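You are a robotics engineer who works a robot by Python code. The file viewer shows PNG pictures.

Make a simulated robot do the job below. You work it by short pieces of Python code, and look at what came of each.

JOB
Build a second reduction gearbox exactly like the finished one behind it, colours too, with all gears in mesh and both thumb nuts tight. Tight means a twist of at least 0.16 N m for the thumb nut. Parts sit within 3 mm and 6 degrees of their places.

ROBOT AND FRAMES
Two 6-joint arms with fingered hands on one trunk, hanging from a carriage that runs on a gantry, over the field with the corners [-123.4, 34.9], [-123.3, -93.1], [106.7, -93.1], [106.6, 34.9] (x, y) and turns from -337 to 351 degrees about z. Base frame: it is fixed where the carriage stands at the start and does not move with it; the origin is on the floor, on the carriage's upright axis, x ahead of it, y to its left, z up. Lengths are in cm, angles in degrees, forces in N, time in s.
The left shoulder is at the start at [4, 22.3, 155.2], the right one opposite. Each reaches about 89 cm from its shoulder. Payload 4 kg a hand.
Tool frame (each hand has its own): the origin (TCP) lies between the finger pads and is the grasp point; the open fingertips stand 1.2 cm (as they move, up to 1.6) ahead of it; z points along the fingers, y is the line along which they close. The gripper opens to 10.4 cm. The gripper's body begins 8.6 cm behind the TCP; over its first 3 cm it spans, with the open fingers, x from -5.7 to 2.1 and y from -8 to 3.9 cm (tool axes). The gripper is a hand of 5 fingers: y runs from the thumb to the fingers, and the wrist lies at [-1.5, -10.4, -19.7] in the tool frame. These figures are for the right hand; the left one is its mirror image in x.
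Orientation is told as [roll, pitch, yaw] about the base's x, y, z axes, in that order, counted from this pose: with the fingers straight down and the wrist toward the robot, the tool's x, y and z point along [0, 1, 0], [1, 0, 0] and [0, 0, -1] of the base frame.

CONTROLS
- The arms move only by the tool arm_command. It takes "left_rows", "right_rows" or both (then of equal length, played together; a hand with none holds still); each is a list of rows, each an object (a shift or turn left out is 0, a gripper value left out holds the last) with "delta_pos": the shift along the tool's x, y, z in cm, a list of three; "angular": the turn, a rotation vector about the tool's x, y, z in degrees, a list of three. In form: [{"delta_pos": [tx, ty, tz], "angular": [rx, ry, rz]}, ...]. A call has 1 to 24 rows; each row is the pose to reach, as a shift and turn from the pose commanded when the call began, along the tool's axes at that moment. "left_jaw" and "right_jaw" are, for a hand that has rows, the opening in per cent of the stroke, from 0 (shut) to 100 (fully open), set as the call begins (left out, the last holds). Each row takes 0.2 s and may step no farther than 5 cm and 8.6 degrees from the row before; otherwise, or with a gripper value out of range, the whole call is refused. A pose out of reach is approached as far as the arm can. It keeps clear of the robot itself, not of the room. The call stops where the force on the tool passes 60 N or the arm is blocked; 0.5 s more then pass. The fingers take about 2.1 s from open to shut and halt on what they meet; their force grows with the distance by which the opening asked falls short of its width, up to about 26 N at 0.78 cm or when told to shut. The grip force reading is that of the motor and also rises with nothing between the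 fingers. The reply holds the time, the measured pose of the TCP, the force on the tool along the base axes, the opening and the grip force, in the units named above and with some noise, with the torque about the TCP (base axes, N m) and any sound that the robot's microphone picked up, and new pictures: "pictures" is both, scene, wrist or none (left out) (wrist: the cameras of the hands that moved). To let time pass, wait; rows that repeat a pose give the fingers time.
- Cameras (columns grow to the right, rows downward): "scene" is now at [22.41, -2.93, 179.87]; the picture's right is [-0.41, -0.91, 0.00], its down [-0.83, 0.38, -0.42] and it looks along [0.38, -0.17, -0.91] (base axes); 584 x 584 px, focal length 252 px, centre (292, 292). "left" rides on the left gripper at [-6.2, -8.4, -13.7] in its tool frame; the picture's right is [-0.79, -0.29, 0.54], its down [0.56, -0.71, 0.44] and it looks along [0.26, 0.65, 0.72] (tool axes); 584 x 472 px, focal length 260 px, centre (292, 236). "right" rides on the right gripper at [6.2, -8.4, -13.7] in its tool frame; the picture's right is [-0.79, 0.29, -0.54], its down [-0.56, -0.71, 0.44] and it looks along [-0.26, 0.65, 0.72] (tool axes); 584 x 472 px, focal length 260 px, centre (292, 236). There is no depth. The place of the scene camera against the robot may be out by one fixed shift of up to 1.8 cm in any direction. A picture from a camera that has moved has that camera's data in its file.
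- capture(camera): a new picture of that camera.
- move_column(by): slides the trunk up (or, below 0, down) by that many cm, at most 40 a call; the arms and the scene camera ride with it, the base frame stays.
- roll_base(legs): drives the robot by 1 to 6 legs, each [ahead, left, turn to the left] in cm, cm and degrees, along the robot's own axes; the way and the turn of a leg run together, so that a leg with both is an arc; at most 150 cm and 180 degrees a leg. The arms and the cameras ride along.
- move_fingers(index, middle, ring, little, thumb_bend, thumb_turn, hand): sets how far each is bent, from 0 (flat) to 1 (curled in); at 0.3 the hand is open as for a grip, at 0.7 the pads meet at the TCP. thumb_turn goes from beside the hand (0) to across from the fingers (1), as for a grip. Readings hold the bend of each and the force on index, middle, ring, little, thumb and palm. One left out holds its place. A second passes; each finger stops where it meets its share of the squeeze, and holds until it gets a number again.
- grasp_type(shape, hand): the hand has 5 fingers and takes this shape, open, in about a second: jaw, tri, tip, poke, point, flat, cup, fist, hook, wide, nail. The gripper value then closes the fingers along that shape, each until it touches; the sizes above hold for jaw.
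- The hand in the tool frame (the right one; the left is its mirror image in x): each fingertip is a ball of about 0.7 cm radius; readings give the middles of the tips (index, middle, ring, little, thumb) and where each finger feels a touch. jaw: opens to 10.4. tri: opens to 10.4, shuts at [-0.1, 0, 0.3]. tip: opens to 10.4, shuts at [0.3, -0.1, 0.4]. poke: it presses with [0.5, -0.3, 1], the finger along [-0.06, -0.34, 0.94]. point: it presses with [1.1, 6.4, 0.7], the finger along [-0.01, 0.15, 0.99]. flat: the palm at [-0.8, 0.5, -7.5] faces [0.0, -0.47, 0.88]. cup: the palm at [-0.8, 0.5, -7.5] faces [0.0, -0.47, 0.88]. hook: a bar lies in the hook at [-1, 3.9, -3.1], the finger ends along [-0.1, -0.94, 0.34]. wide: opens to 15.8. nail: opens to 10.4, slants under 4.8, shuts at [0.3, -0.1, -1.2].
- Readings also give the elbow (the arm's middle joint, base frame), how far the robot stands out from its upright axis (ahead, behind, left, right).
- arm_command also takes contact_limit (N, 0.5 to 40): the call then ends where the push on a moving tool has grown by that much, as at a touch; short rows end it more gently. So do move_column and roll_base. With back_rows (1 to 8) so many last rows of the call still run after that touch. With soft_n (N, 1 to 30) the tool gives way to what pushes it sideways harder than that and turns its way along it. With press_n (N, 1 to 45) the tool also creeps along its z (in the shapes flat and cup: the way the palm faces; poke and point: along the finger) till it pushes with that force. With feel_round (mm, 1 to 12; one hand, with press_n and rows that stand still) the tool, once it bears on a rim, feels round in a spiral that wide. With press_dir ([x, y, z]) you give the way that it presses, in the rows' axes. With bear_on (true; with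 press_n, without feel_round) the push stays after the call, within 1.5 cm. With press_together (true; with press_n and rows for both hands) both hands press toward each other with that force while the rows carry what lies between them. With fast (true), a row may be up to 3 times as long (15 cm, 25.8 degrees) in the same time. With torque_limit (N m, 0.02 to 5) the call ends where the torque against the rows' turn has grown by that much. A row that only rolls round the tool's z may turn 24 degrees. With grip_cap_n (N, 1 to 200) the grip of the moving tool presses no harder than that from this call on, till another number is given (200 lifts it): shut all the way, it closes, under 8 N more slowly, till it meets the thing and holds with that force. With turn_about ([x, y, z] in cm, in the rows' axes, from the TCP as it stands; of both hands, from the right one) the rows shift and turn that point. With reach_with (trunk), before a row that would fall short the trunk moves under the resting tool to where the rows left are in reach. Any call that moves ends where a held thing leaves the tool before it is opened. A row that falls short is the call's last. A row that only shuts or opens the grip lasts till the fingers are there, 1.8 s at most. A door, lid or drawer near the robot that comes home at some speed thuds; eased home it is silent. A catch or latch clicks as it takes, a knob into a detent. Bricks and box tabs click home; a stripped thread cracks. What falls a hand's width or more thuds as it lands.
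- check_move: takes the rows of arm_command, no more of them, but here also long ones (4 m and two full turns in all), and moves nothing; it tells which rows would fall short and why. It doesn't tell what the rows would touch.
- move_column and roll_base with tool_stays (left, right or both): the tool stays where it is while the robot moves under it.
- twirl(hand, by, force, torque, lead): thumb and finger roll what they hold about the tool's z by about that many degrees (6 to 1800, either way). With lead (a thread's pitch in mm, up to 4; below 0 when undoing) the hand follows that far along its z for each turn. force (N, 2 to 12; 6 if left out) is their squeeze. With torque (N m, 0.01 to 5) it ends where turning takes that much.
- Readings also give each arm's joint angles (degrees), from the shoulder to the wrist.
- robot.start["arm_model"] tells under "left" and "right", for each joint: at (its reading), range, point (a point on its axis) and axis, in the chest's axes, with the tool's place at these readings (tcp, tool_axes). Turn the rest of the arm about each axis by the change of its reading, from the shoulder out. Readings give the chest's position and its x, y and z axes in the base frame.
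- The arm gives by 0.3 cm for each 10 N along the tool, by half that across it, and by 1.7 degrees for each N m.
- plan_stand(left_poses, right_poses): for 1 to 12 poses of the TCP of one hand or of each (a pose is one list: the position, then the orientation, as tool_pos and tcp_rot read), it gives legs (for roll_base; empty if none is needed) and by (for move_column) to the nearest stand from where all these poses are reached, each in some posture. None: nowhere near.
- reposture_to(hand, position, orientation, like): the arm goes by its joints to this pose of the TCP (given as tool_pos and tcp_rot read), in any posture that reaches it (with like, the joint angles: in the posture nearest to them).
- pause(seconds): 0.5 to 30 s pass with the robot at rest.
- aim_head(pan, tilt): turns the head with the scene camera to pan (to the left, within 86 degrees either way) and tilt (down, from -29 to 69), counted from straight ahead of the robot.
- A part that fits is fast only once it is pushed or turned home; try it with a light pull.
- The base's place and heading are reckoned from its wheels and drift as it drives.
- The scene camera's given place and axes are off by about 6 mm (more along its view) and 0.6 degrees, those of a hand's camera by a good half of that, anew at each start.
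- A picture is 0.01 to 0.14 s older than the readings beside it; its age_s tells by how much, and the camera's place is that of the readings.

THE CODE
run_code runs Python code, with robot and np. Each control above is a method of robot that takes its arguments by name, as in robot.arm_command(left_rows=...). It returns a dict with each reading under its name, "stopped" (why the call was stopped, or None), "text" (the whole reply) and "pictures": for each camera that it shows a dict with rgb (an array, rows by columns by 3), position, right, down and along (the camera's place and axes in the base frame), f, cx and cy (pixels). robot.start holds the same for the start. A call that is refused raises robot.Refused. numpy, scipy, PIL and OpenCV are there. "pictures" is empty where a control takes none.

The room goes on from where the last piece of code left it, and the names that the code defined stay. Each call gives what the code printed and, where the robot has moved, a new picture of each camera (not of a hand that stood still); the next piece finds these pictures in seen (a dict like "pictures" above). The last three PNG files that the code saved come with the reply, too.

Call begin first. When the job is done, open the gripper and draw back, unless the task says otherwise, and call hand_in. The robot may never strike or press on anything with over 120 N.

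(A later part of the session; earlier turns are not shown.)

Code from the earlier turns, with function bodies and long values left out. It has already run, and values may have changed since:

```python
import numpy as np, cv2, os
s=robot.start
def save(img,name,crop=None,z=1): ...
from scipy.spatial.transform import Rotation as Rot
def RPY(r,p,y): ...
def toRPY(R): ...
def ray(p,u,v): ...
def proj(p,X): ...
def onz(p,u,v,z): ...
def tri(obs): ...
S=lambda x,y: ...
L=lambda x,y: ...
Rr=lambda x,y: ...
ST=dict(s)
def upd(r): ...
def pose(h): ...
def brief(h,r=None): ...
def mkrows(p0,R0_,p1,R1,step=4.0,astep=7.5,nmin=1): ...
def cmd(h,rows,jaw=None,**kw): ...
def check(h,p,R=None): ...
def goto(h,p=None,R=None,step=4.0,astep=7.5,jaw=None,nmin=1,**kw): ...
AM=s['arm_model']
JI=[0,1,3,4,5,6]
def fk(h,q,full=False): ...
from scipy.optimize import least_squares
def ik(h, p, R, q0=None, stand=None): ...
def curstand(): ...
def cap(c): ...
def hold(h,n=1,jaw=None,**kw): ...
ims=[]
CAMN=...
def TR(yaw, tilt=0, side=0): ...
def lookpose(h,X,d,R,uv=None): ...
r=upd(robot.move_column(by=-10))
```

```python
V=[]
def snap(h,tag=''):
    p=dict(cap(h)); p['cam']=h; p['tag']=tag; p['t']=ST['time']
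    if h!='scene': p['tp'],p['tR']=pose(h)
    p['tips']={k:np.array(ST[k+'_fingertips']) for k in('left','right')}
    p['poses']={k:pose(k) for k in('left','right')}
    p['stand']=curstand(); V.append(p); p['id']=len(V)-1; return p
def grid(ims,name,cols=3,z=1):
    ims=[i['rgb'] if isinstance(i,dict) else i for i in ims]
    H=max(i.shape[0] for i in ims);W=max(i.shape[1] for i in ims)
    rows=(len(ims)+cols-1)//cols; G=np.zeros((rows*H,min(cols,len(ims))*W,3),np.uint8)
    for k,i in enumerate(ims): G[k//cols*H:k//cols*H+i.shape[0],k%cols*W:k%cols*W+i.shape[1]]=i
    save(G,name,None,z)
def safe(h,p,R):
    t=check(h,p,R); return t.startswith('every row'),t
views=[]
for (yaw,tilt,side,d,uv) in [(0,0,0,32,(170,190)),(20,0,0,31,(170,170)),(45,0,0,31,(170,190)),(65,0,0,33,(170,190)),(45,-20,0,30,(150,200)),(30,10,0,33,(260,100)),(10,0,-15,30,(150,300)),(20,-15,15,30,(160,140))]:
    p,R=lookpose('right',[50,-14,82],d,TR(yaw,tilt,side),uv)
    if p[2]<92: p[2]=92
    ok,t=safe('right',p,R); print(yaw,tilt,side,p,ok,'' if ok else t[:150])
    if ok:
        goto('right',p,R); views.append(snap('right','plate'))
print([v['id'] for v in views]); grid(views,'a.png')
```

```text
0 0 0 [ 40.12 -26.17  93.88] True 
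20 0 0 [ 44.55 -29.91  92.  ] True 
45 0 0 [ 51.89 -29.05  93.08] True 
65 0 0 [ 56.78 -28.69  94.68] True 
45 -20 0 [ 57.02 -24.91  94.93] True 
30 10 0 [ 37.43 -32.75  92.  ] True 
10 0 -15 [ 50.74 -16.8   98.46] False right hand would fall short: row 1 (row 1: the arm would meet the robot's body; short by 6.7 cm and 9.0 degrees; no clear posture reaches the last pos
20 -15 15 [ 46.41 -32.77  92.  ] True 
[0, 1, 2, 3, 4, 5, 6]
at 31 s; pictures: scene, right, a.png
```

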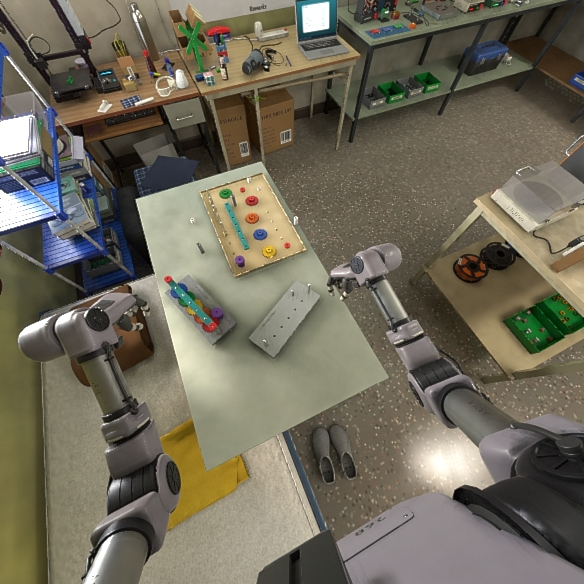

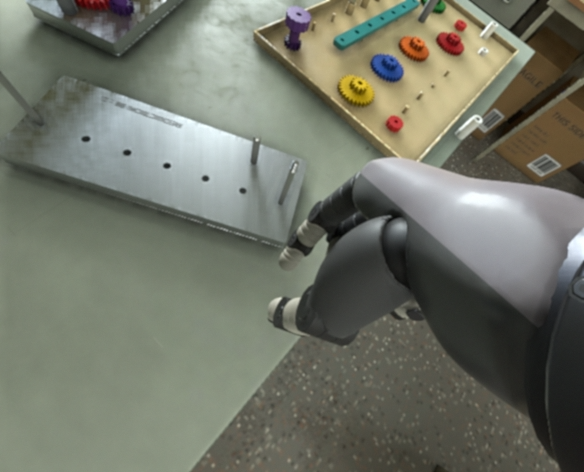

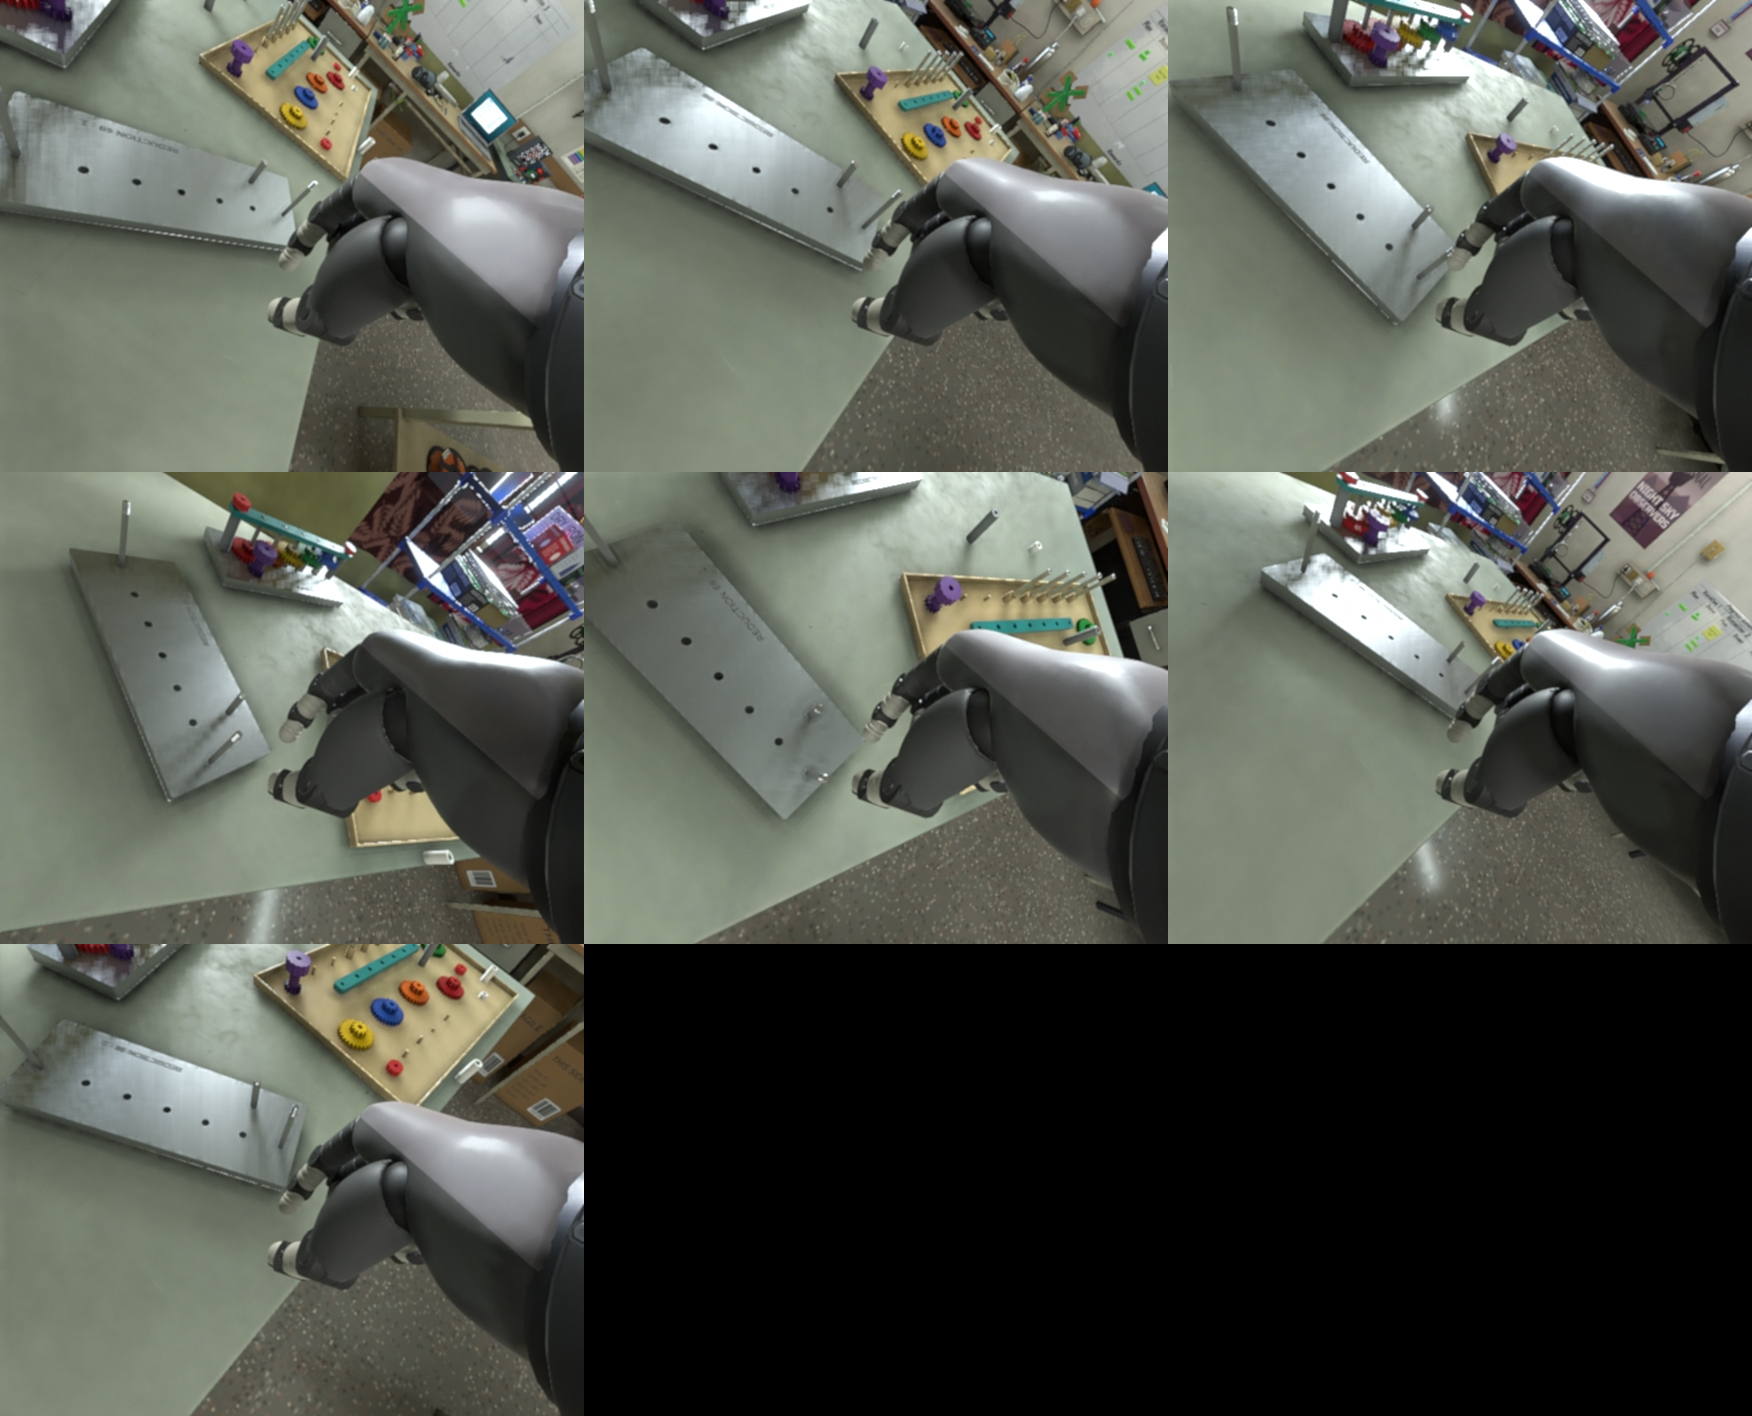

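```python
goto('right',[48,-42,100],TR(20))
views2=[]
for (yaw,tilt,side,d,uv) in [(-40,0,0,38,(430,170)),(-60,0,0,38,(400,150)),(-80,0,0,38,(400,150)),(-70,-10,0,36,(420,150)),(-30,10,0,38,(460,150)),(-45,0,-20,36,(440,200)),(-50,15,-10,36,(400,260)),(-10,0,-20,36,(470,160))]:
    p,R=lookpose('left',[49,-12,82],d,TR(yaw,tilt,side),uv)
    if p[2]<96: p[2]=96
    ok,t=safe('left',p,R); print(yaw,tilt,side,p,ok,'' if ok else t[:250],ik('left',p,R)[2])
    if ok:
        goto('left',p,R); views2.append(snap('left','plate'))
print([v['id'] for v in views2])
if views2: grid(views2,'a.png')
```

```text
-40 0 0 [48.78  9.11 97.58] False left hand would fall short: row 1 (row 1: the arm would meet the robot's body; short by 6.1 cm and 4.0 degrees; another posture of the arm reaches the last pose; with reach_with the robot looks for a place from which the rows are in reach)
left finge [ 11.05  10.32 -31.62]
-60 0 0 [53.09 10.24 96.  ] True  [ 17.71  15.7  -31.02]
-80 0 0 [60.45  7.5  96.  ] True  [ 28.88  16.65 -23.3 ]
-70 -10 0 [59.76  4.89 96.63] True  [ 27.42  12.37 -23.37]
-30 10 0 [45.44 12.64 96.  ] False left hand would fall short: row 1 (row 1: the arm would meet the robot's body; short by 13.1 cm and 36.0 degrees; another posture of the arm reaches the last pose; with reach_with the robot looks for a place from which the rows are in reach)
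left fin [  3.63  13.03 -33.28]
-45 0 -20 [55.68  8.42 96.  ] True  [ 22.44  18.17 -28.92]
-50 15 -10 [49.37  2.96 97.01] False left hand would fall short: row 1 (row 1: the arm would meet the robot's body; short by 2.9 cm and 6.0 degrees; another posture of the arm reaches the last pose; with reach_with the robot looks for a place from which the rows are in reach)
left finge [ 11.86  13.26 -32.4 ]
-10 0 -20 [42.46 12.16 96.  ] False left hand would fall short: row 1 (row 1: the arm would meet the robot's body; short by 1.4 cm and 4.0 degrees; the last pose is in reach with the trunk moved by 5.0 cm; with reach_with the robot looks for a place from which the rows are in reach)
le [  2.94  14.19 -33.56]
[7, 8, 9, 10]
at 38 s; pictures: scene, right, left, a.png
```

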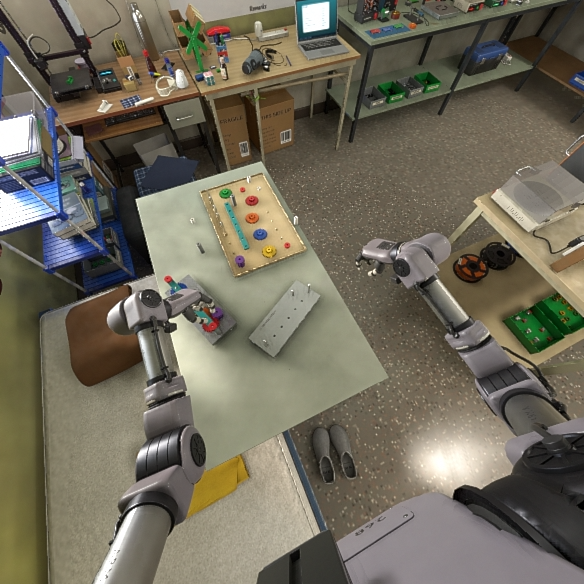

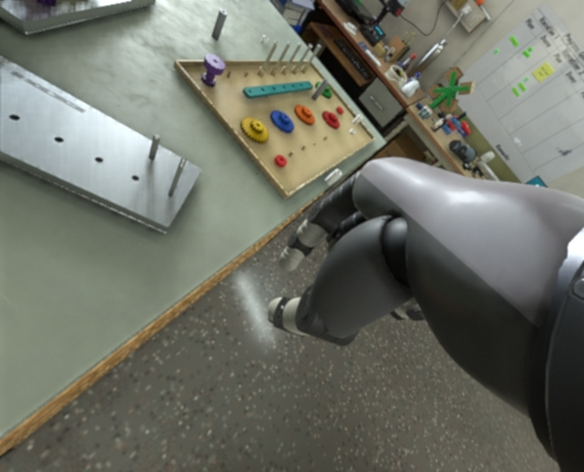

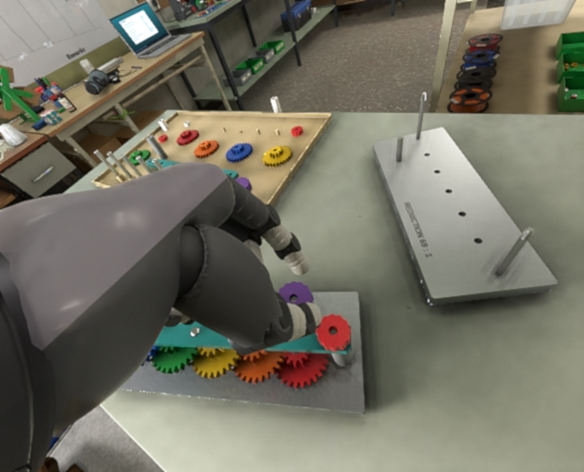

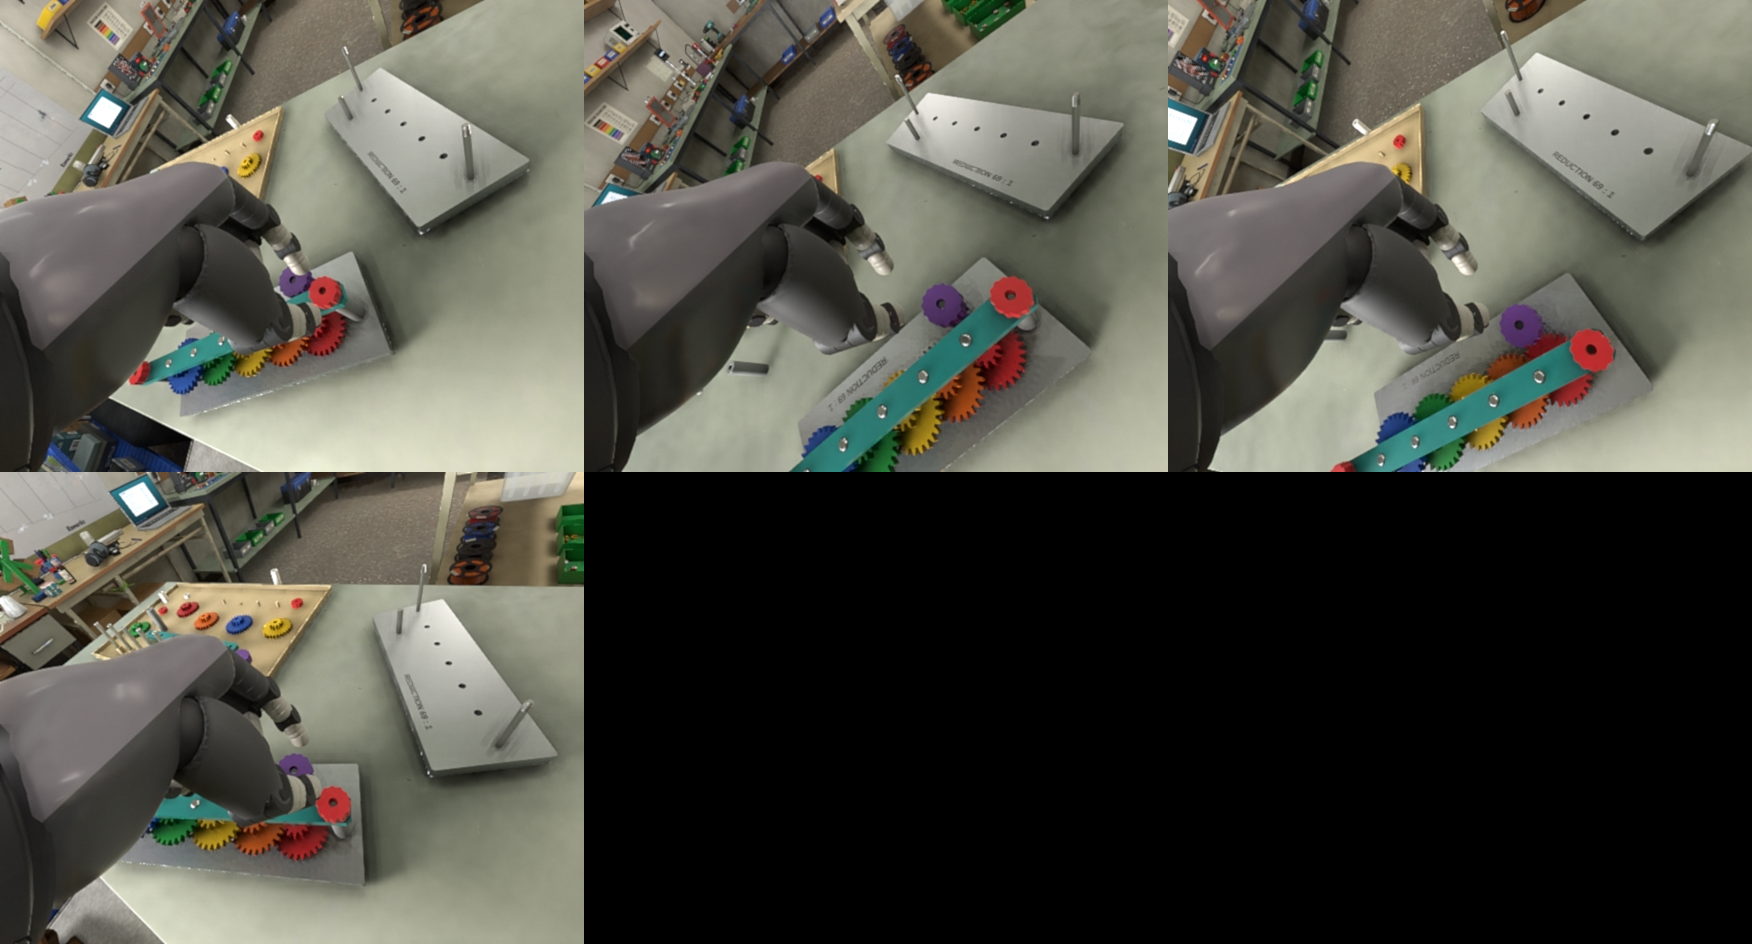

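```python
from scipy import ndimage as ndi
def darkblob(img,u,v,r=7):
    g=img.astype(float).mean(2)
    for it in range(2):
        x0,y0=int(round(u)),int(round(v)); w=g[max(0,y0-r):y0+r+1,max(0,x0-r):x0+r+1]
        if w.shape!=(2*r+1,2*r+1): return None
        bg=np.median(np.r_[w[0],w[-1],w[:,0],w[:,-1]]); mn=w.min()
        if mn>0.75*bg: return None
        d=np.clip((bg-w)/(bg-mn),0,1); d=np.clip((d-0.25)/0.5,0,1)
        lab,n=ndi.label(d>0); k=lab[np.unravel_index(w.argmin(),w.shape)]; d=d*(lab==k)
        yy,xx=np.mgrid[-r:r+1,-r:r+1]; u=x0+(d*xx).sum()/d.sum(); v=y0+(d*yy).sum()/d.sum()
    return u+0.5,v+0.5,d.sum()
man={0:[(253,208),(220,201),(181,192),(137,182),(83,170)],3:[(193,250),(177,216),(162,183),(148,152),(134,122)],4:[(195,270),(165,238),(134,204),(102,169),(68,132)],9:[(373,91),(394,103),(418,117),(447,132),(480,151)]}
H0=np.array([tri([(V[k],*man[k][i]) for k in man])[0] for i in range(5)]); print(H0)
OBS=[]
for v in V:
    uv=proj(v,H0); o=[]
    for i in range(5):
        b=darkblob(v['rgb'],*uv[i],r=8)
        if b: OBS.append((v['id'],i,b[0],b[1])); o.append(np.round(np.array(b[:2])-uv[i],1).tolist())
    print(v['id'],v['cam'],o)
for v in V:
    print(v['id'],v['tR'].T@(v['position']-v['tp']),(v['tR'].T@v['along']).round(4).tolist(),v['age_s'])
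```

```text
[[ 52.54 -22.12  84.09]
 [ 50.62 -18.63  84.02]
 [ 48.71 -15.07  83.99]
 [ 46.79 -11.61  84.02]
 [ 44.86  -8.06  83.97]]
0 right [[1.6, 1.8], [1.7, 1.5], [2.4, 1.9], [2.3, 2.0], [3.3, 2.1]]
1 right [[2.7, 0.8], [3.1, 0.5], [3.5, 0.8], [3.7, 0.8], [4.8, 1.2]]
2 right [[2.0, -0.8], [2.1, -1.4], [2.4, -1.1], [2.3, -1.1], [2.7, -0.9]]
3 right [[1.6, -1.5], [1.9, -1.5], [2.0, -0.9], [2.1, -0.7], [2.2, -0.3]]
4 right [[3.3, -0.3], [3.5, -0.4], [3.7, 0.1], [4.1, 0.1], [4.8, 0.7]]
5 right [[2.1, 0.6], [2.3, 0.2], [2.5, 0.4], [2.4, 0.3], [2.8, 0.4]]
6 right [[3.6, 2.2], [3.4, 1.8], [3.8, 2.4], [4.1, 2.7], [4.7, 2.8]]
7 left [[4.5, -0.7], [4.9, -1.0], [5.3, -1.5], [6.5, -1.2], [7.4, -1.7]]
8 left [[4.0, 0.2], [4.4, -0.2], [4.9, -0.9], [6.0, -0.8], [6.7, -1.4]]
9 left [[2.9, 0.4], [3.4, -0.1], [4.0, -0.7], [5.0, -0.3], [6.0, -0.9]]
10 left [[2.9, -0.3], [3.4, -0.4], [4.1, -0.8], [4.6, -0.1], [5.4, -0.2]]
0 [  6.17  -8.49 -13.64] [-0.2571, 0.646, 0.7187] 0.045
1 [  6.07  -8.32 -13.61] [-0.259, 0.6455, 0.7185] 0.029
2 [  6.17  -8.3  -13.7 ] [-0.2586, 0.6468, 0.7176] 0.03
3 [  6.01  -8.34 -13.59] [-0.2568, 0.6472, 0.7177] 0.031
4 [  6.    -8.55 -13.75] [-0.2588, 0.6473, 0.717] 0.048
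5 [  6.21  -8.31 -13.65] [-0.2571, 0.6468, 0.718] 0.033
6 [  6.03  -8.41 -13.55] [-0.2572, 0.6458, 0.7189] 0.034
7 [ -6.36  -8.47 -13.69] [0.2561, 0.6474, 0.7178] 0.055
8 [ -6.25  -8.48 -13.59] [0.2587, 0.6454, 0.7186] 0.055
9 [ -5.93  -8.5  -13.65] [0.2562, 0.6462, 0.7189] 0.056
10 [ -6.29  -8.34 -13.76] [0.2578, 0.6466, 0.7178] 0.024
at 38 s; pictures: none, as the robot has not moved
```

```python
def corr(p,c):
    # c: 3 shift (camera axes, cm), 3 rotvec (deg), focal scale
    A=np.array([p['right0'],p['down0'],p['along0']]).T
    U,_,Vt=np.linalg.svd(A);A=U@Vt
    B=A@Rot.from_rotvec(np.radians(c[3:6])).as_matrix()
    q=dict(p); q['position']=p['position0']+A@c[:3]; q['right'],q['down'],q['along']=B.T; q['f']=p['f0']*(1+c[6]); return q
def keep0(p):
    if 'position0' not in p:
        for k in('position','right','down','along','f'): p[k+'0']=p[k]
    return p
for v in V: keep0(v)
def res(x,useprior=True):
    C={'right':x[:7],'left':x[7:14]};H=x[14:].reshape(-1,3); cs={v['id']:corr(v,C[v['cam']]) for v in V}
    r=[proj(cs[k],H[i])-[u,v] for k,i,u,v in OBS]
    r=np.array(r).ravel()/0.2
    pr=np.r_[x[:3]/.3,x[3:6]/.35,x[6]/.002,x[7:10]/.3,x[10:13]/.35,x[13]/.002]
    return np.r_[r,pr]
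x0=np.r_[np.zeros(14),H0.ravel()]
o=least_squares(res,x0); x=o.x
print(x[:7].round(3),x[7:14].round(3)); H=x[14:].reshape(-1,3); print(H); print(np.linalg.norm(np.diff(H,axis=0),axis=1))
rr=o.fun[:-14].reshape(-1,5,2)*.2
for k in range(len(rr)): print(k,rr[k].round(2).tolist())
print('sd',np.sqrt(np.diag(np.linalg.inv(o.jac.T@o.jac))))
```

```text
[ 0.16  0.11 -0.6   0.09 -0.73 -0.61  0.  ] [-0.16  0.02 -0.78 -0.37 -0.65  0.1   0.  ]
[[ 52.43 -22.2   83.93]
 [ 50.42 -18.65  83.92]
 [ 48.43 -15.09  83.9 ]
 [ 46.42 -11.55  83.89]
 [ 44.41  -7.98  83.87]]
[4.08 4.08 4.08 4.09]
0 [[1.09, -0.56], [1.11, -0.45], [1.04, -0.46], [0.99, -0.27], [1.0, -0.05]]
1 [[-0.32, 0.43], [-0.53, 0.4], [-0.49, 0.5], [-0.73, 0.65], [-0.99, 0.59]]
2 [[-0.05, 0.66], [0.1, 0.87], [0.04, 0.92], [0.11, 0.93], [0.12, 0.93]]
3 [[0.74, 0.58], [0.65, 0.22], [0.54, -0.05], [0.46, -0.28], [0.46, -0.55]]
4 [[-0.56, -1.16], [-0.52, -1.06], [-0.4, -0.78], [-0.45, -0.69], [-0.5, -0.65]]
5 [[-0.1, 0.63], [-0.21, 0.53], [-0.22, 0.38], [-0.55, 0.31], [-0.72, 0.18]]
6 [[-0.47, -0.49], [-0.21, -0.41], [-0.12, -0.53], [-0.08, -0.58], [-0.02, -0.44]]
7 [[-0.58, 0.6], [-0.58, 0.62], [-0.46, 0.68], [-0.82, 0.79], [-0.99, 0.85]]
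8 [[-0.03, -0.47], [-0.06, -0.47], [-0.14, -0.41], [-0.38, -0.4], [-0.49, -0.34]]
9 [[0.91, -0.15], [0.84, -0.14], [0.77, -0.16], [0.61, -0.25], [0.36, -0.32]]
10 [[0.25, -0.19], [0.23, -0.14], [0.21, 0.01], [0.18, -0.04], [0.07, -0.06]]
sd [0.07 0.06 0.06 0.09 0.1  0.11 0.   0.08 0.1  0.07 0.13 0.12 0.12 0.   0.02 0.02 0.03 0.02 0.02 0.03 0.01 0.01 0.03 0.01 0.01 0.03 0.02 0.01 0.03]
at 38 s; pictures: none, as the robot has not moved
```

```python
for i in range(3):
    r=upd(robot.pause(seconds=0.5)); p=cap('left'); print(r['left_tool_pos'],r['left_tcp_rot'],p['position'],p['along'].round(4).tolist(),r['left_joint angles'],r['chest position'])
def orth(A):
    U,_,Vt=np.linalg.svd(A);return U@Vt
NOM={}
for h in('left','right'):
    vs=[v for v in V if v['cam']==h]
    NOM[h]=(CAMN[h][0].copy(),orth(np.mean([v['tR'].T@np.array([v['right0'],v['down0'],v['along0']]).T for v in vs],0)))
def basepose(v,w):
    A=orth(np.array([v['right0'],v['down0'],v['along0']]).T); B=v['tR']@NOM[v['cam']][1]
    return (1-w)*v['position0']+w*(v['tp']+v['tR']@NOM[v['cam']][0]),orth((1-w)*A+w*B)
def res2(x,w,dist):
    C={'right':x[:8],'left':x[8:16]};H=x[16:].reshape(-1,3);r=[]
    bp={v['id']:basepose(v,w) for v in V}
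    for k,i,u,v in OBS:
        c=C[V[k]['cam']];p,A=bp[k];X=(A@Rot.from_rotvec(np.radians(c[3:6])).as_matrix()).T@(H[i]-p-A@c[:3]);n=X[:2]/X[2]
        n=n*(1+c[7]*n@n); r.append(260.5*(1+c[6])*n+[292,236]-[u,v])
    sg=np.array([.3,.3,.3,.35,.35,.35,.002 if not dist else .02,1e-5 if not dist else .1])
    return np.r_[np.ravel(r)/.4,x[:8]/sg,x[8:16]/sg]
for w in(0,0.5,1):
  for dist in (0,1):
    o=least_squares(res2,np.r_[np.zeros(16),H0.ravel()],args=(w,dist)); print(w,dist,np.sqrt(np.mean((o.fun[:-16]*.4)**2)).round(3),o.x[:8].round(3).tolist(),o.x[8:16].round(3).tolist(),o.x[16:19])
```

```text
[55.84, 8.65, 95.93] [-20.1, -0.3, -45.3] [ 49.1   13.78 110.98] [0.4533, -0.464, -0.761] [27.6, -6.6, 0.0, 70.7, 32.4, -81.8, -36.3] [-0.09, 0.04, 145.18]
[55.85, 8.65, 95.93] [-20.1, -0.3, -45.3] [ 49.11  13.78 110.98] [0.4534, -0.4641, -0.7609] [27.6, -6.6, 0.0, 70.7, 32.4, -81.8, -36.3] [-0.09, 0.04, 145.18]
[55.85, 8.65, 95.93] [-20.1, -0.3, -45.3] [ 49.1   13.77 110.98] [0.4534, -0.4641, -0.7609] [27.6, -6.6, 0.0, 70.7, 32.4, -81.8, -36.3] [-0.09, 0.04, 145.18]
0 0 0.565 [0.007, 0.115, -0.458, 0.065, -0.557, -0.493, 0.001, -0.0] [-0.267, 0.068, -0.601, -0.253, -0.435, 0.172, -0.0, -0.0] [ 52.4  -22.18  83.91]
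0 1 0.518 [-0.243, 0.164, 0.11, 0.194, -0.159, -0.356, -0.011, -0.027] [-0.218, 0.043, -0.142, -0.288, -0.517, 0.117, 0.003, -0.046] [ 52.39 -22.17  83.95]
0.5 0 0.322 [-0.146, 0.272, -0.117, 0.252, -0.484, -0.42, 0.001, -0.0] [-0.202, 0.152, -0.066, -0.045, -0.143, 0.035, -0.001, 0.0] [ 52.35 -22.15  83.82]
0.5 1 0.307 [-0.284, 0.305, 0.042, 0.366, -0.322, -0.375, 0.001, -0.011] [-0.133, 0.082, 0.004, -0.186, -0.266, 0.032, -0.005, -0.002] [ 52.34 -22.13  83.83]
1 0 0.457 [-0.273, 0.437, 0.192, 0.446, -0.425, -0.347, 0.001, 0.0] [-0.152, 0.266, 0.442, 0.197, 0.165, -0.134, -0.001, 0.0] [ 52.32 -22.13  83.74]
1 1 0.436 [-0.297, 0.454, -0.037, 0.53, -0.488, -0.378, 0.012, 0.007] [-0.07, 0.16, 0.273, -0.022, 0.007, -0.08, -0.014, 0.039] [ 52.3  -22.1   83.72]
at 39 s; pictures: scene
```

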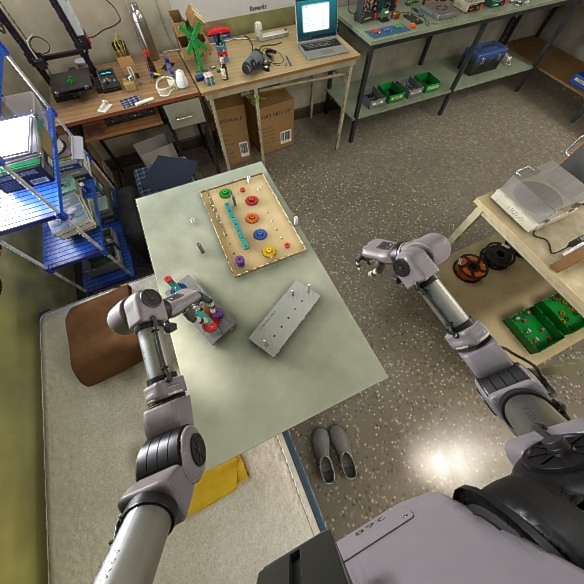

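```python
o=least_squares(res2,np.r_[np.zeros(16),H0.ravel()],args=(0.55,0))
CAL={'right':o.x[:6].copy(),'left':o.x[8:14].copy()}; HOLES=o.x[16:].reshape(-1,3); print(CAL,HOLES)
def applycal(p):
    keep0(p); h=p['cam']
    if h=='scene': return p
    pos,A=basepose(p,0.55); c=CAL[h]
    p['position']=pos+A@c[:3]; B=A@Rot.from_rotvec(np.radians(c[3:6])).as_matrix(); p['right'],p['down'],p['along']=B.T
    p['Rt']=A@NOM[h][1].T; p['pt']=pos-p['Rt']@NOM[h][0]
    return p
for v in V: applycal(v)
_snap0=snap
def snap(h,tag=''): return applycal(_snap0(h,tag))
def zoom(p,c,half=60,z=8,pts=None,lines=None,ticks=10,gain=None):
    # c: pixel centre (2) or a 3D point; returns enlarged crop with pixel ticks
    img=p['rgb']; c=np.asarray(c,float)
    if len(c)==3: c=proj(p,c)
    hx,hy=(half,half) if np.isscalar(half) else half
    x0=int(round(c[0]-hx));y0=int(round(c[1]-hy))
    M=np.array([[z,0,(0.5-x0)*z-0.5],[0,z,(0.5-y0)*z-0.5]],float)
    im=cv2.warpAffine(img,M,(int(2*hx*z),int(2*hy*z)),flags=cv2.INTER_CUBIC)
    if gain: im=(255*(im/255.)**gain).astype(np.uint8)
    im=np.ascontiguousarray(im)
    T=lambda uv:tuple(int(round(a*16)) for a in ((uv[0]-x0)*z-0.5,(uv[1]-y0)*z-0.5))
    if ticks:
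        for u in range((x0//ticks+1)*ticks,x0+2*hx,ticks):
            X=int((u-x0)*z);cv2.line(im,(X,0),(X,8),(255,255,0),1);cv2.putText(im,str(u),(X-12,20),0,0.38,(255,255,0),1)
        for v in range((y0//ticks+1)*ticks,y0+2*hy,ticks):
            Y=int((v-y0)*z);cv2.line(im,(0,Y),(8,Y),(255,255,0),1);cv2.putText(im,str(v),(10,Y+4),0,0.38,(255,255,0),1)
    for X in (pts if pts is not None else []):
        uv=proj(p,X) if len(X)==3 else X; cv2.circle(im,T(uv),32,(255,0,255),-1,cv2.LINE_AA,4)
    for Ls in (lines or []):
        uv=proj(p,Ls)
        for a,b in zip(uv[:-1],uv[1:]):
            if np.abs(np.r_[a,b]).max()<3000: cv2.line(im,T(a),T(b),(255,0,255),1,cv2.LINE_AA,4)
    cv2.putText(im,'v%s'%p.get('id',''),(im.shape[1]-50,im.shape[0]-8),0,0.5,(0,255,255),1)
    return im
def circ(c,r,n=36,R=None):
    a=np.linspace(0,2*np.pi,n+1); d=np.c_[r*np.cos(a),r*np.sin(a),0*a]
    return np.asarray(c,float)+(d if R is None else d@R.T)
print('nut',tri([(V[7],324,291),(V[8],427,295),(V[9],423,349),(V[10],333,331)]))
print('knob',tri([(V[8],357,303),(V[9],352,324)]))
print('sh1',tri([(V[8],381,341),(V[9],371,377)]))
print('sh4',tri([(V[8],259,444),(V[9],247,442)]))
```

```text
{'right': array([-0.16,  0.29, -0.08,  0.27, -0.48, -0.41]), 'left': array([-0.2 ,  0.16, -0.01, -0.02, -0.11,  0.02])} [[ 52.35 -22.15  83.81]
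 [ 50.38 -18.64  83.79]
 [ 48.43 -15.12  83.77]
 [ 46.46 -11.61  83.75]
 [ 44.49  -8.08  83.73]]
nut (array([53.67,  9.13, 91.28]), [[-0.6, -0.1], [-1.1, 0.7], [0.3, 0.1], [1.4, 0.3]])
knob (array([59.07,  6.89, 88.08]), [[0.0, -0.0], [-0.0, 0.0]])
sh1 (array([57.66, 10.76, 90.24]), [[-0.0, 0.0], [0.0, 0.0]])
sh4 (array([68.78, 15.21, 90.48]), [[-0.3, 0.1], [0.3, -0.0]])
at 39 s; pictures: none, as the robot has not moved
```

```python
def handpts(h):
    m=1 if h=='right' else -1
    P_=[(0,0,0,1.5),(0,2,0,1.3),(0,-2,0,1.3),(0.5,3.5,-3,1.5),(0,-4,-3,1.6),(-1,2,-5,2),(-3,1.5,-6,2),(-4.5,1,-6.5,2),(0.5,3,-7,2),(0,-4,-7,2.5),(-1.5,-2,-10,4.5),(-1.5,-6,-14,4.5),(6.2,-8.4,-14.5,3),(-1.5,-10.4,-19.7,6.5)]
    return np.array([(m*a,b,c,r) for a,b,c,r in P_])
BOX={'table':((75,-8,41),(55,30,41.3),0),'ref':((64.5,13,87),(15,6,4.6),22),'plate':((48.8,-15,87),(14.5,6,4.5),119),'tray':((95,-18,86),(22,16,5.5),0)}
def clear(h,p,R,skip=()):
    hp=handpts(h); W=p+hp[:,:3]@R.T; out={}
    q,e,el=ik(h,p,R); st=curstand(); Rz=Rot.from_euler('z',st[2],degrees=True).as_matrix(); elw=Rz@el+[st[0],st[1],st[3]]
    W=np.vstack([W]+[W[-1]+(elw-W[-1])*t for t in(.25,.5,.75,1)]); rad=np.r_[hp[:,3],5.5,5.5,6,7]
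    for k,(c,hs,a) in BOX.items():
        if k in skip: continue
        L_=(W-c)@Rot.from_euler('z',a,degrees=True).as_matrix(); d=np.linalg.norm(np.clip(np.abs(L_)-hs,0,None),axis=1)-rad; out[k]=round(d.min(),1)
    return out
for yaw,tilt,side,d,uv in [(-40,30,-20,26,(420,170)),(-40,40,-20,26,(420,200)),(-30,35,-30,25,(440,180)),(-50,25,-20,27,(400,120)),(-30,20,-30,25,(420,100))]:
    p,R=lookpose('left',[65,13.5,86],d,TR(yaw,tilt,side),uv); print(p,p+R@CAMN['left'][0],clear('left',p,R),ik('left',p,R)[:2],safe('left',p,R)[0])
```

```text
[68.42 28.52 83.75] [56.37 37.14 92.53] {'table': np.float64(4.6), 'ref': np.float64(4.1), 'plate': np.float64(33.7), 'tray': np.float64(28.3)} (array([ 42.24,  16.1 ,   0.  ,  21.72,  87.19, -56.86, -90.76]), np.float64(10.486432461050368)) False
[68.31 27.59 85.06] [55.26 37.05 91.14] {'table': np.float64(4.7), 'ref': np.float64(3.5), 'plate': np.float64(32.9), 'tray': np.float64(27.5)} (array([ 40.71,  17.22,   0.  ,  21.75,  98.12, -60.09, -98.63]), np.float64(10.742054541465764)) False
[68.9  27.63 82.16] [56.25 36.64 89.6 ] {'table': np.float64(3.6), 'ref': np.float64(3.3), 'plate': np.float64(33.3), 'tray': np.float64(27.6)} (array([ 39.61,  16.27,   0.  ,  21.81,  96.93, -55.31, -89.53]), np.float64(12.434757020209426)) False
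[69.54 29.69 80.13] [59.7  39.64 90.17] {'table': np.float64(5.0), 'ref': np.float64(4.4), 'plate': np.float64(35.2), 'tray': np.float64(29.1)} (array([ 43.2 ,  15.05,   0.  ,  21.36,  77.46, -59.34, -90.59]), np.float64(14.86036751521954)) False
[65.89 28.66 77.18] [55.36 36.44 88.37] {'table': np.float64(4.4), 'ref': np.float64(5.5), 'plate': np.float64(32.7), 'tray': np.float64(29.0)} (array([ 38.55,  14.63,   0.  ,  21.53,  82.79, -51.12, -78.58]), np.float64(12.424935981763985)) False
at 39 s; pictures: scene
```

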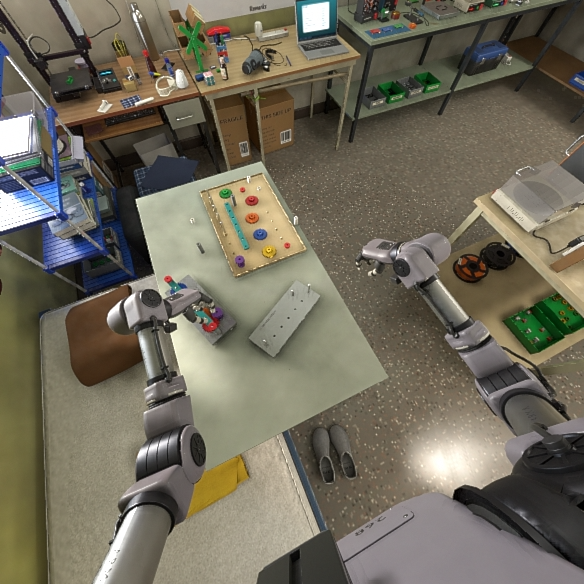

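```python
sc=snap('scene'); P0=s['pictures']['scene']
print('table corners',[onz(sc,*uv,82.2) for uv in[(136,198),(262,162),(388,378),(207,470)]])
print('shelf corner',tri([(P0,72,226),(sc,58,206)]), tri([(P0,20,185),(sc,12,165)]))
print('shelf foot',onz(sc,84,275,0),onz(sc,137,280,10))
print('pillow',tri([(P0,137,293),(sc,128,285)]),tri([(P0,101,387),(sc,84,385)]))
print('right table',tri([(P0,462,215),(sc,475,200)]))
r=goto('left',[58,26,106],TR(-40)); 
r=upd(robot.move_column(by=-15,tool_stays='both')); print(r['stopped'],ST['chest position'],ST['stands out']); brief('left');brief('right')
for yaw,tilt,side,d,uv in [(-40,30,-20,26,(420,170)),(-40,40,-20,26,(420,200)),(-30,35,-30,25,(440,180)),(-50,25,-20,27,(400,120)),(-30,20,-30,25,(420,100))]:
    p,R=lookpose('left',[65,13.5,86],d,TR(yaw,tilt,side),uv); print(p,p+R@CAMN['left'][0],clear('left',p,R),ik('left',p,R)[:2],safe('left',p,R)[0])
```

```text
table corners [array([132.99,  26.16,  82.2 ]), array([131.23, -35.92,  82.2 ]), array([ 17.52, -35.67,  82.2 ]), array([17.88, 26.15, 82.2 ])]
shelf corner (array([120.11,  48.91,  98.74]), [[3.4, -1.1], [-3.7, 1.1]]) (array([149.85,  64.86, 100.32]), [[7.6, -0.1], [-8.3, -0.2]])
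shelf foot [173.12 103.75   0.  ] [144.24  63.38  10.  ]
pillow (array([118.44,  55.48,  42.23]), [[0.4, -0.3], [-0.4, 0.3]]) (array([64.89, 69.71, 62.2 ]), [[0.0, -0.1], [0.0, 0.0]])
right table (array([  67.12, -116.87,   81.55]), [[-0.1, -0.0], [0.0, 0.1]])
None [-0.1, -0.04, 130.51] [63.7, 9.4, 38.7, 59.4]
left t 43.5 pos [57.9, 25.88, 106.14] rot [-0.3, 0.3, -39.5] F [-0.3, 0.0, 0.6] T [-0.03, 0.01, 0.02] w 2.2 g 0.1 ff [0.0, 0.0, 0.0, 0.0, 0.0, 0.0] stop None
right t 43.5 pos [47.94, -41.91, 100.04] rot [-0.3, -0.2, 19.6] F [0.7, -0.1, -0.1] T [0.0, -0.01, 0.01] w 2.17 g 0.1 ff [0.1, 0.1, 0.0, 0.0, 0.0, 0.0] stop None
[68.42 28.52 83.75] [56.37 37.14 92.53] {'table': np.float64(4.6), 'ref': np.float64(4.1), 'plate': np.float64(33.7), 'tray': np.float64(28.3)} (array([ 51.55,  19.06,   0.  ,  21.7 ,  84.26, -67.77, -81.26]), np.float64(3.3834253247718036)) False
[68.31 27.59 85.06] [55.26 37.05 91.14] {'table': np.float64(4.7), 'ref': np.float64(3.5), 'plate': np.float64(32.9), 'tray': np.float64(27.5)} (array([ 49.6 ,  20.22,   0.  ,  21.72,  95.8 , -69.78, -88.97]), np.float64(3.420781967087108)) False
[68.9  27.63 82.16] [56.25 36.64 89.6 ] {'table': np.float64(3.6), 'ref': np.float64(3.3), 'plate': np.float64(33.3), 'tray': np.float64(27.6)} (array([ 48.04,  19.29,   0.  ,  21.76,  94.56, -65.11, -80.35]), np.float64(4.813712158669238)) False
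[69.54 29.69 80.13] [59.7  39.64 90.17] {'table': np.float64(5.0), 'ref': np.float64(4.4), 'plate': np.float64(34.1), 'tray': np.float64(29.1)} (array([ 52.14,  17.87,   0.  ,  21.42,  75.79, -70.79, -82.25]), np.float64(7.8943067311481805)) False
[65.89 28.66 77.18] [55.36 36.44 88.37] {'table': np.float64(4.4), 'ref': np.float64(5.5), 'plate': np.float64(32.7), 'tray': np.float64(29.0)} (array([ 47.12,  17.82,   0.  ,  21.54,  80.2 , -62.92, -70.07]), np.float64(4.558835677868958)) False
at 43 s; pictures: scene, left
```

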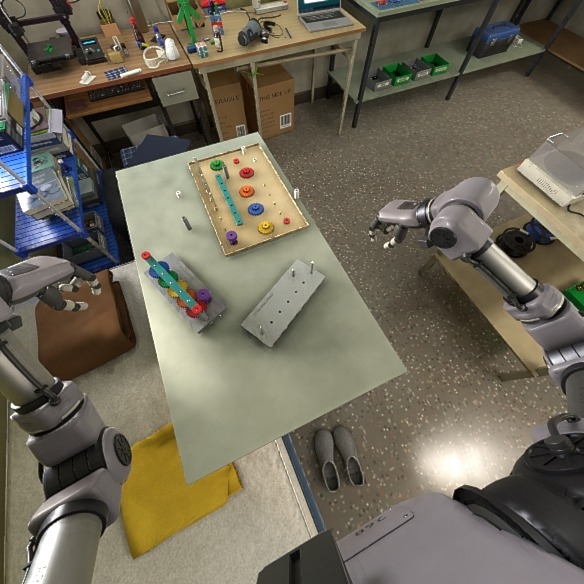

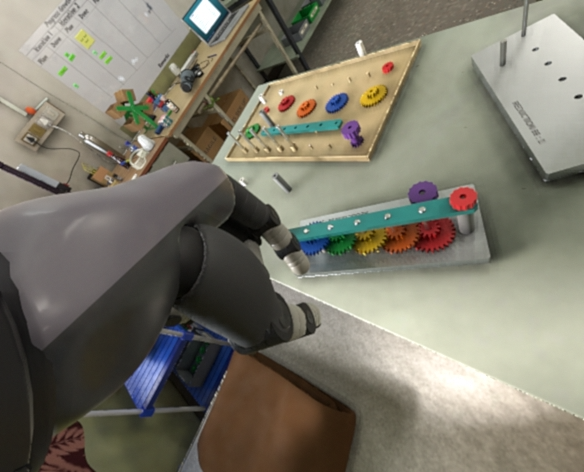

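```python
BOX['table']=((75,-5,41),(58,31.5,41.3),0)
for p,R in [([38,-28,105],TR(110,15)),([35,-25,105],TR(120,15)),([35,-25,105],TR(130,10)),([30,-25,105],TR(140,10))]:
    print(ik('right',p,R),clear('right',np.array(p),R),check('right',p,R)[:200])
```

```text
(array([  20.71,   44.78,    0.  ,  113.87,  112.33, -110.9 ,  -59.62]), np.float64(1.7042126229723323e-13), array([ 15.47, -46.53, -21.78])) {'table': np.float64(20.9), 'ref': np.float64(33.6), 'plate': np.float64(15.1), 'tray': np.float64(34.5)} every row is in reach
right fingertips at the last pose, as now bent (base frame): [[36.6, -26.7, 105.0], [39.4, -29.3, 109.4], [41.0, -29.2, 110.1], [42.7, -29.1, 110.7], [38.5, -29.7, 104.2]]
(array([  19.15,   41.45,    0.  ,  120.23,  115.05, -115.  ,  -58.83]), np.float64(0.7258592510888914), array([ 15.32, -45.07, -23.37])) {'table': np.float64(19.3), 'ref': np.float64(32.9), 'plate': np.float64(15.6), 'tray': np.float64(35.3)} every row is in reach
right fingertips at the last pose, as now bent (base frame): [[33.4, -24.0, 105.0], [36.5, -26.0, 109.4], [38.2, -25.6, 110.1], [39.8, -25.2, 110.7], [35.7, -26.6, 104.2]]
(array([  17.37,   45.15,    0.  ,  125.63,  116.  , -115.  ,  -64.51]), np.float64(3.948974427018716), array([ 14.13, -46.69, -22.26])) {'table': np.float64(21.0), 'ref': np.float64(32.4), 'plate': np.float64(15.6), 'tray': np.float64(35.4)} right hand would fall short: row 1 (row 1: joint 5 at its end (1 is at the shoulder); short by 3.3 cm and 18.0 degrees; another posture of the arm reaches the last pose; with reach_with the robot look
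(array([  13.24,   50.46,    0.  ,  132.81,  122.01, -115.  ,  -68.76]), np.float64(3.791503793180306), array([ 11.96, -48.83, -20.64])) {'table': np.float64(21.1), 'ref': np.float64(34.6), 'plate': np.float64(18.3), 'tray': np.float64(37.8)} right hand would fall short: row 1 (row 1: joint 5 at its end (1 is at the shoulder); short by 3.8 cm and 19.0 degrees; another posture of the arm reaches the last pose; with reach_with the robot look
at 43 s; pictures: scene
```

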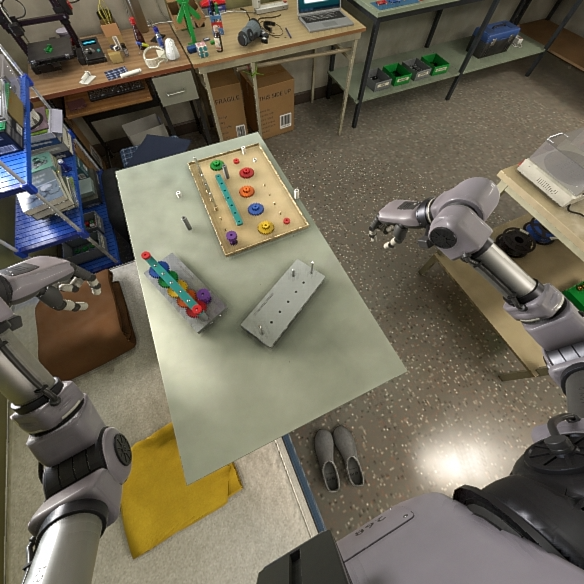

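```python
goto('right',[38,-28,105],TR(110,15)); brief('right'); v=snap('right'); print(v['position'],v['along'],proj(v,[[0,0,130],[0,0,110],[0,0,90],[4,22,130]]))
```

```text
right t 46.5 pos [37.94, -28.01, 104.87] rot [-0.1, -15.0, 110.4] F [-0.1, -0.1, 0.1] T [-0.02, 0.04, 0.01] w 2.17 g 0.1 ff [0.1, 0.0, 0.0, 0.0, 0.0, 0.0] stop None
[ 36.28 -41.39 115.73] [-0.05  0.85 -0.53] [[ 299.3  -196.54]
 [ 218.98   -3.57]
 [ 172.28  108.62]
 [ 360.97  -53.48]]
at 46 s; pictures: scene, right
```

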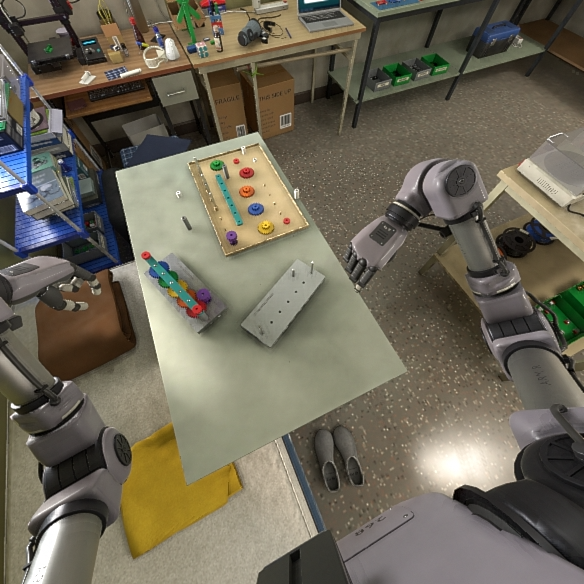

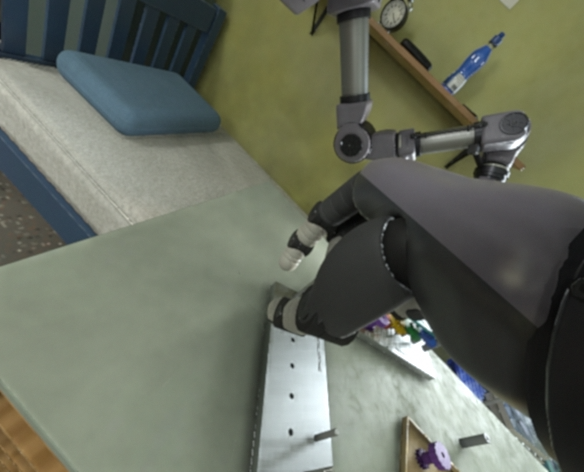

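```python
goto('right',[44,-42,104],TR(40)); 
r=upd(robot.roll_base(legs=[[14,0,0]])); print(r['stopped'],ST['chest position'],ST['robot x, y, heading'],ST['chest axes'],ST['left_elbow'],ST['right_elbow'])
goto('left',[68,37,100],TR(-40,20,-15))
vs=[]
for yaw,tilt,side,d,uv in [(-40,30,-20,29,(420,170)),(-40,42,-20,29,(420,200))]:
    p,R=lookpose('left',[65,13.5,87],d,TR(yaw,tilt,side),uv); c=clear('left',p,R); ok=safe('left',p,R)[0]; print(p,p+R@CAMN['left'][0],c,ok)
    if ok and min(c.values())>2.5:
        goto('left',p,R,step=3); vs.append(snap('left','ref'))
grid([zoom(v,[65,13.5,87],(160,90),5,ticks=20) for v in vs],'a.png',1)
```

```text
goto error 2.73 13.2 time: 48.8
left_tool_pos: [57.93, 25.91, 106.1]
left_tcp_rot: [-0.3, 0.2, -39.5]
left_force: [0.6, -0.9, 0.3]
left_ft_torque: [0.04, -0.01, 0.01]
left_width: 2.2
left_grasp_force: 0.0
left_shape: tip
left_bend: [0.63, 0.93, 0.95, 0.96, 0.62, 1.0]
left_finger forces: [0.0, 0.0, 0.0, 0.0, 0.0, 0.0]
le
None [14.08, -0.03, 130.24] [14.15, 0.1, 0.0] [[1.0, 0.0001, 0.0003], [-0.0001, 1.0, 0.0], [-0.0003, 0.0, 1.0]] [40.84, 28.77, 105.63] [22.31, -56.32, 133.5]
[67.42 31.24 85.5 ] [55.37 39.87 94.29] {'table': np.float64(4.2), 'ref': np.float64(7.0), 'plate': np.float64(35.3), 'tray': np.float64(31.1)} True
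[67.2  30.3  86.33] [53.99 39.89 91.85] {'table': np.float64(4.0), 'ref': np.float64(6.4), 'plate': np.float64(34.4), 'tray': np.float64(30.4)} True
at 54 s; pictures: scene, right, left, a.png
```

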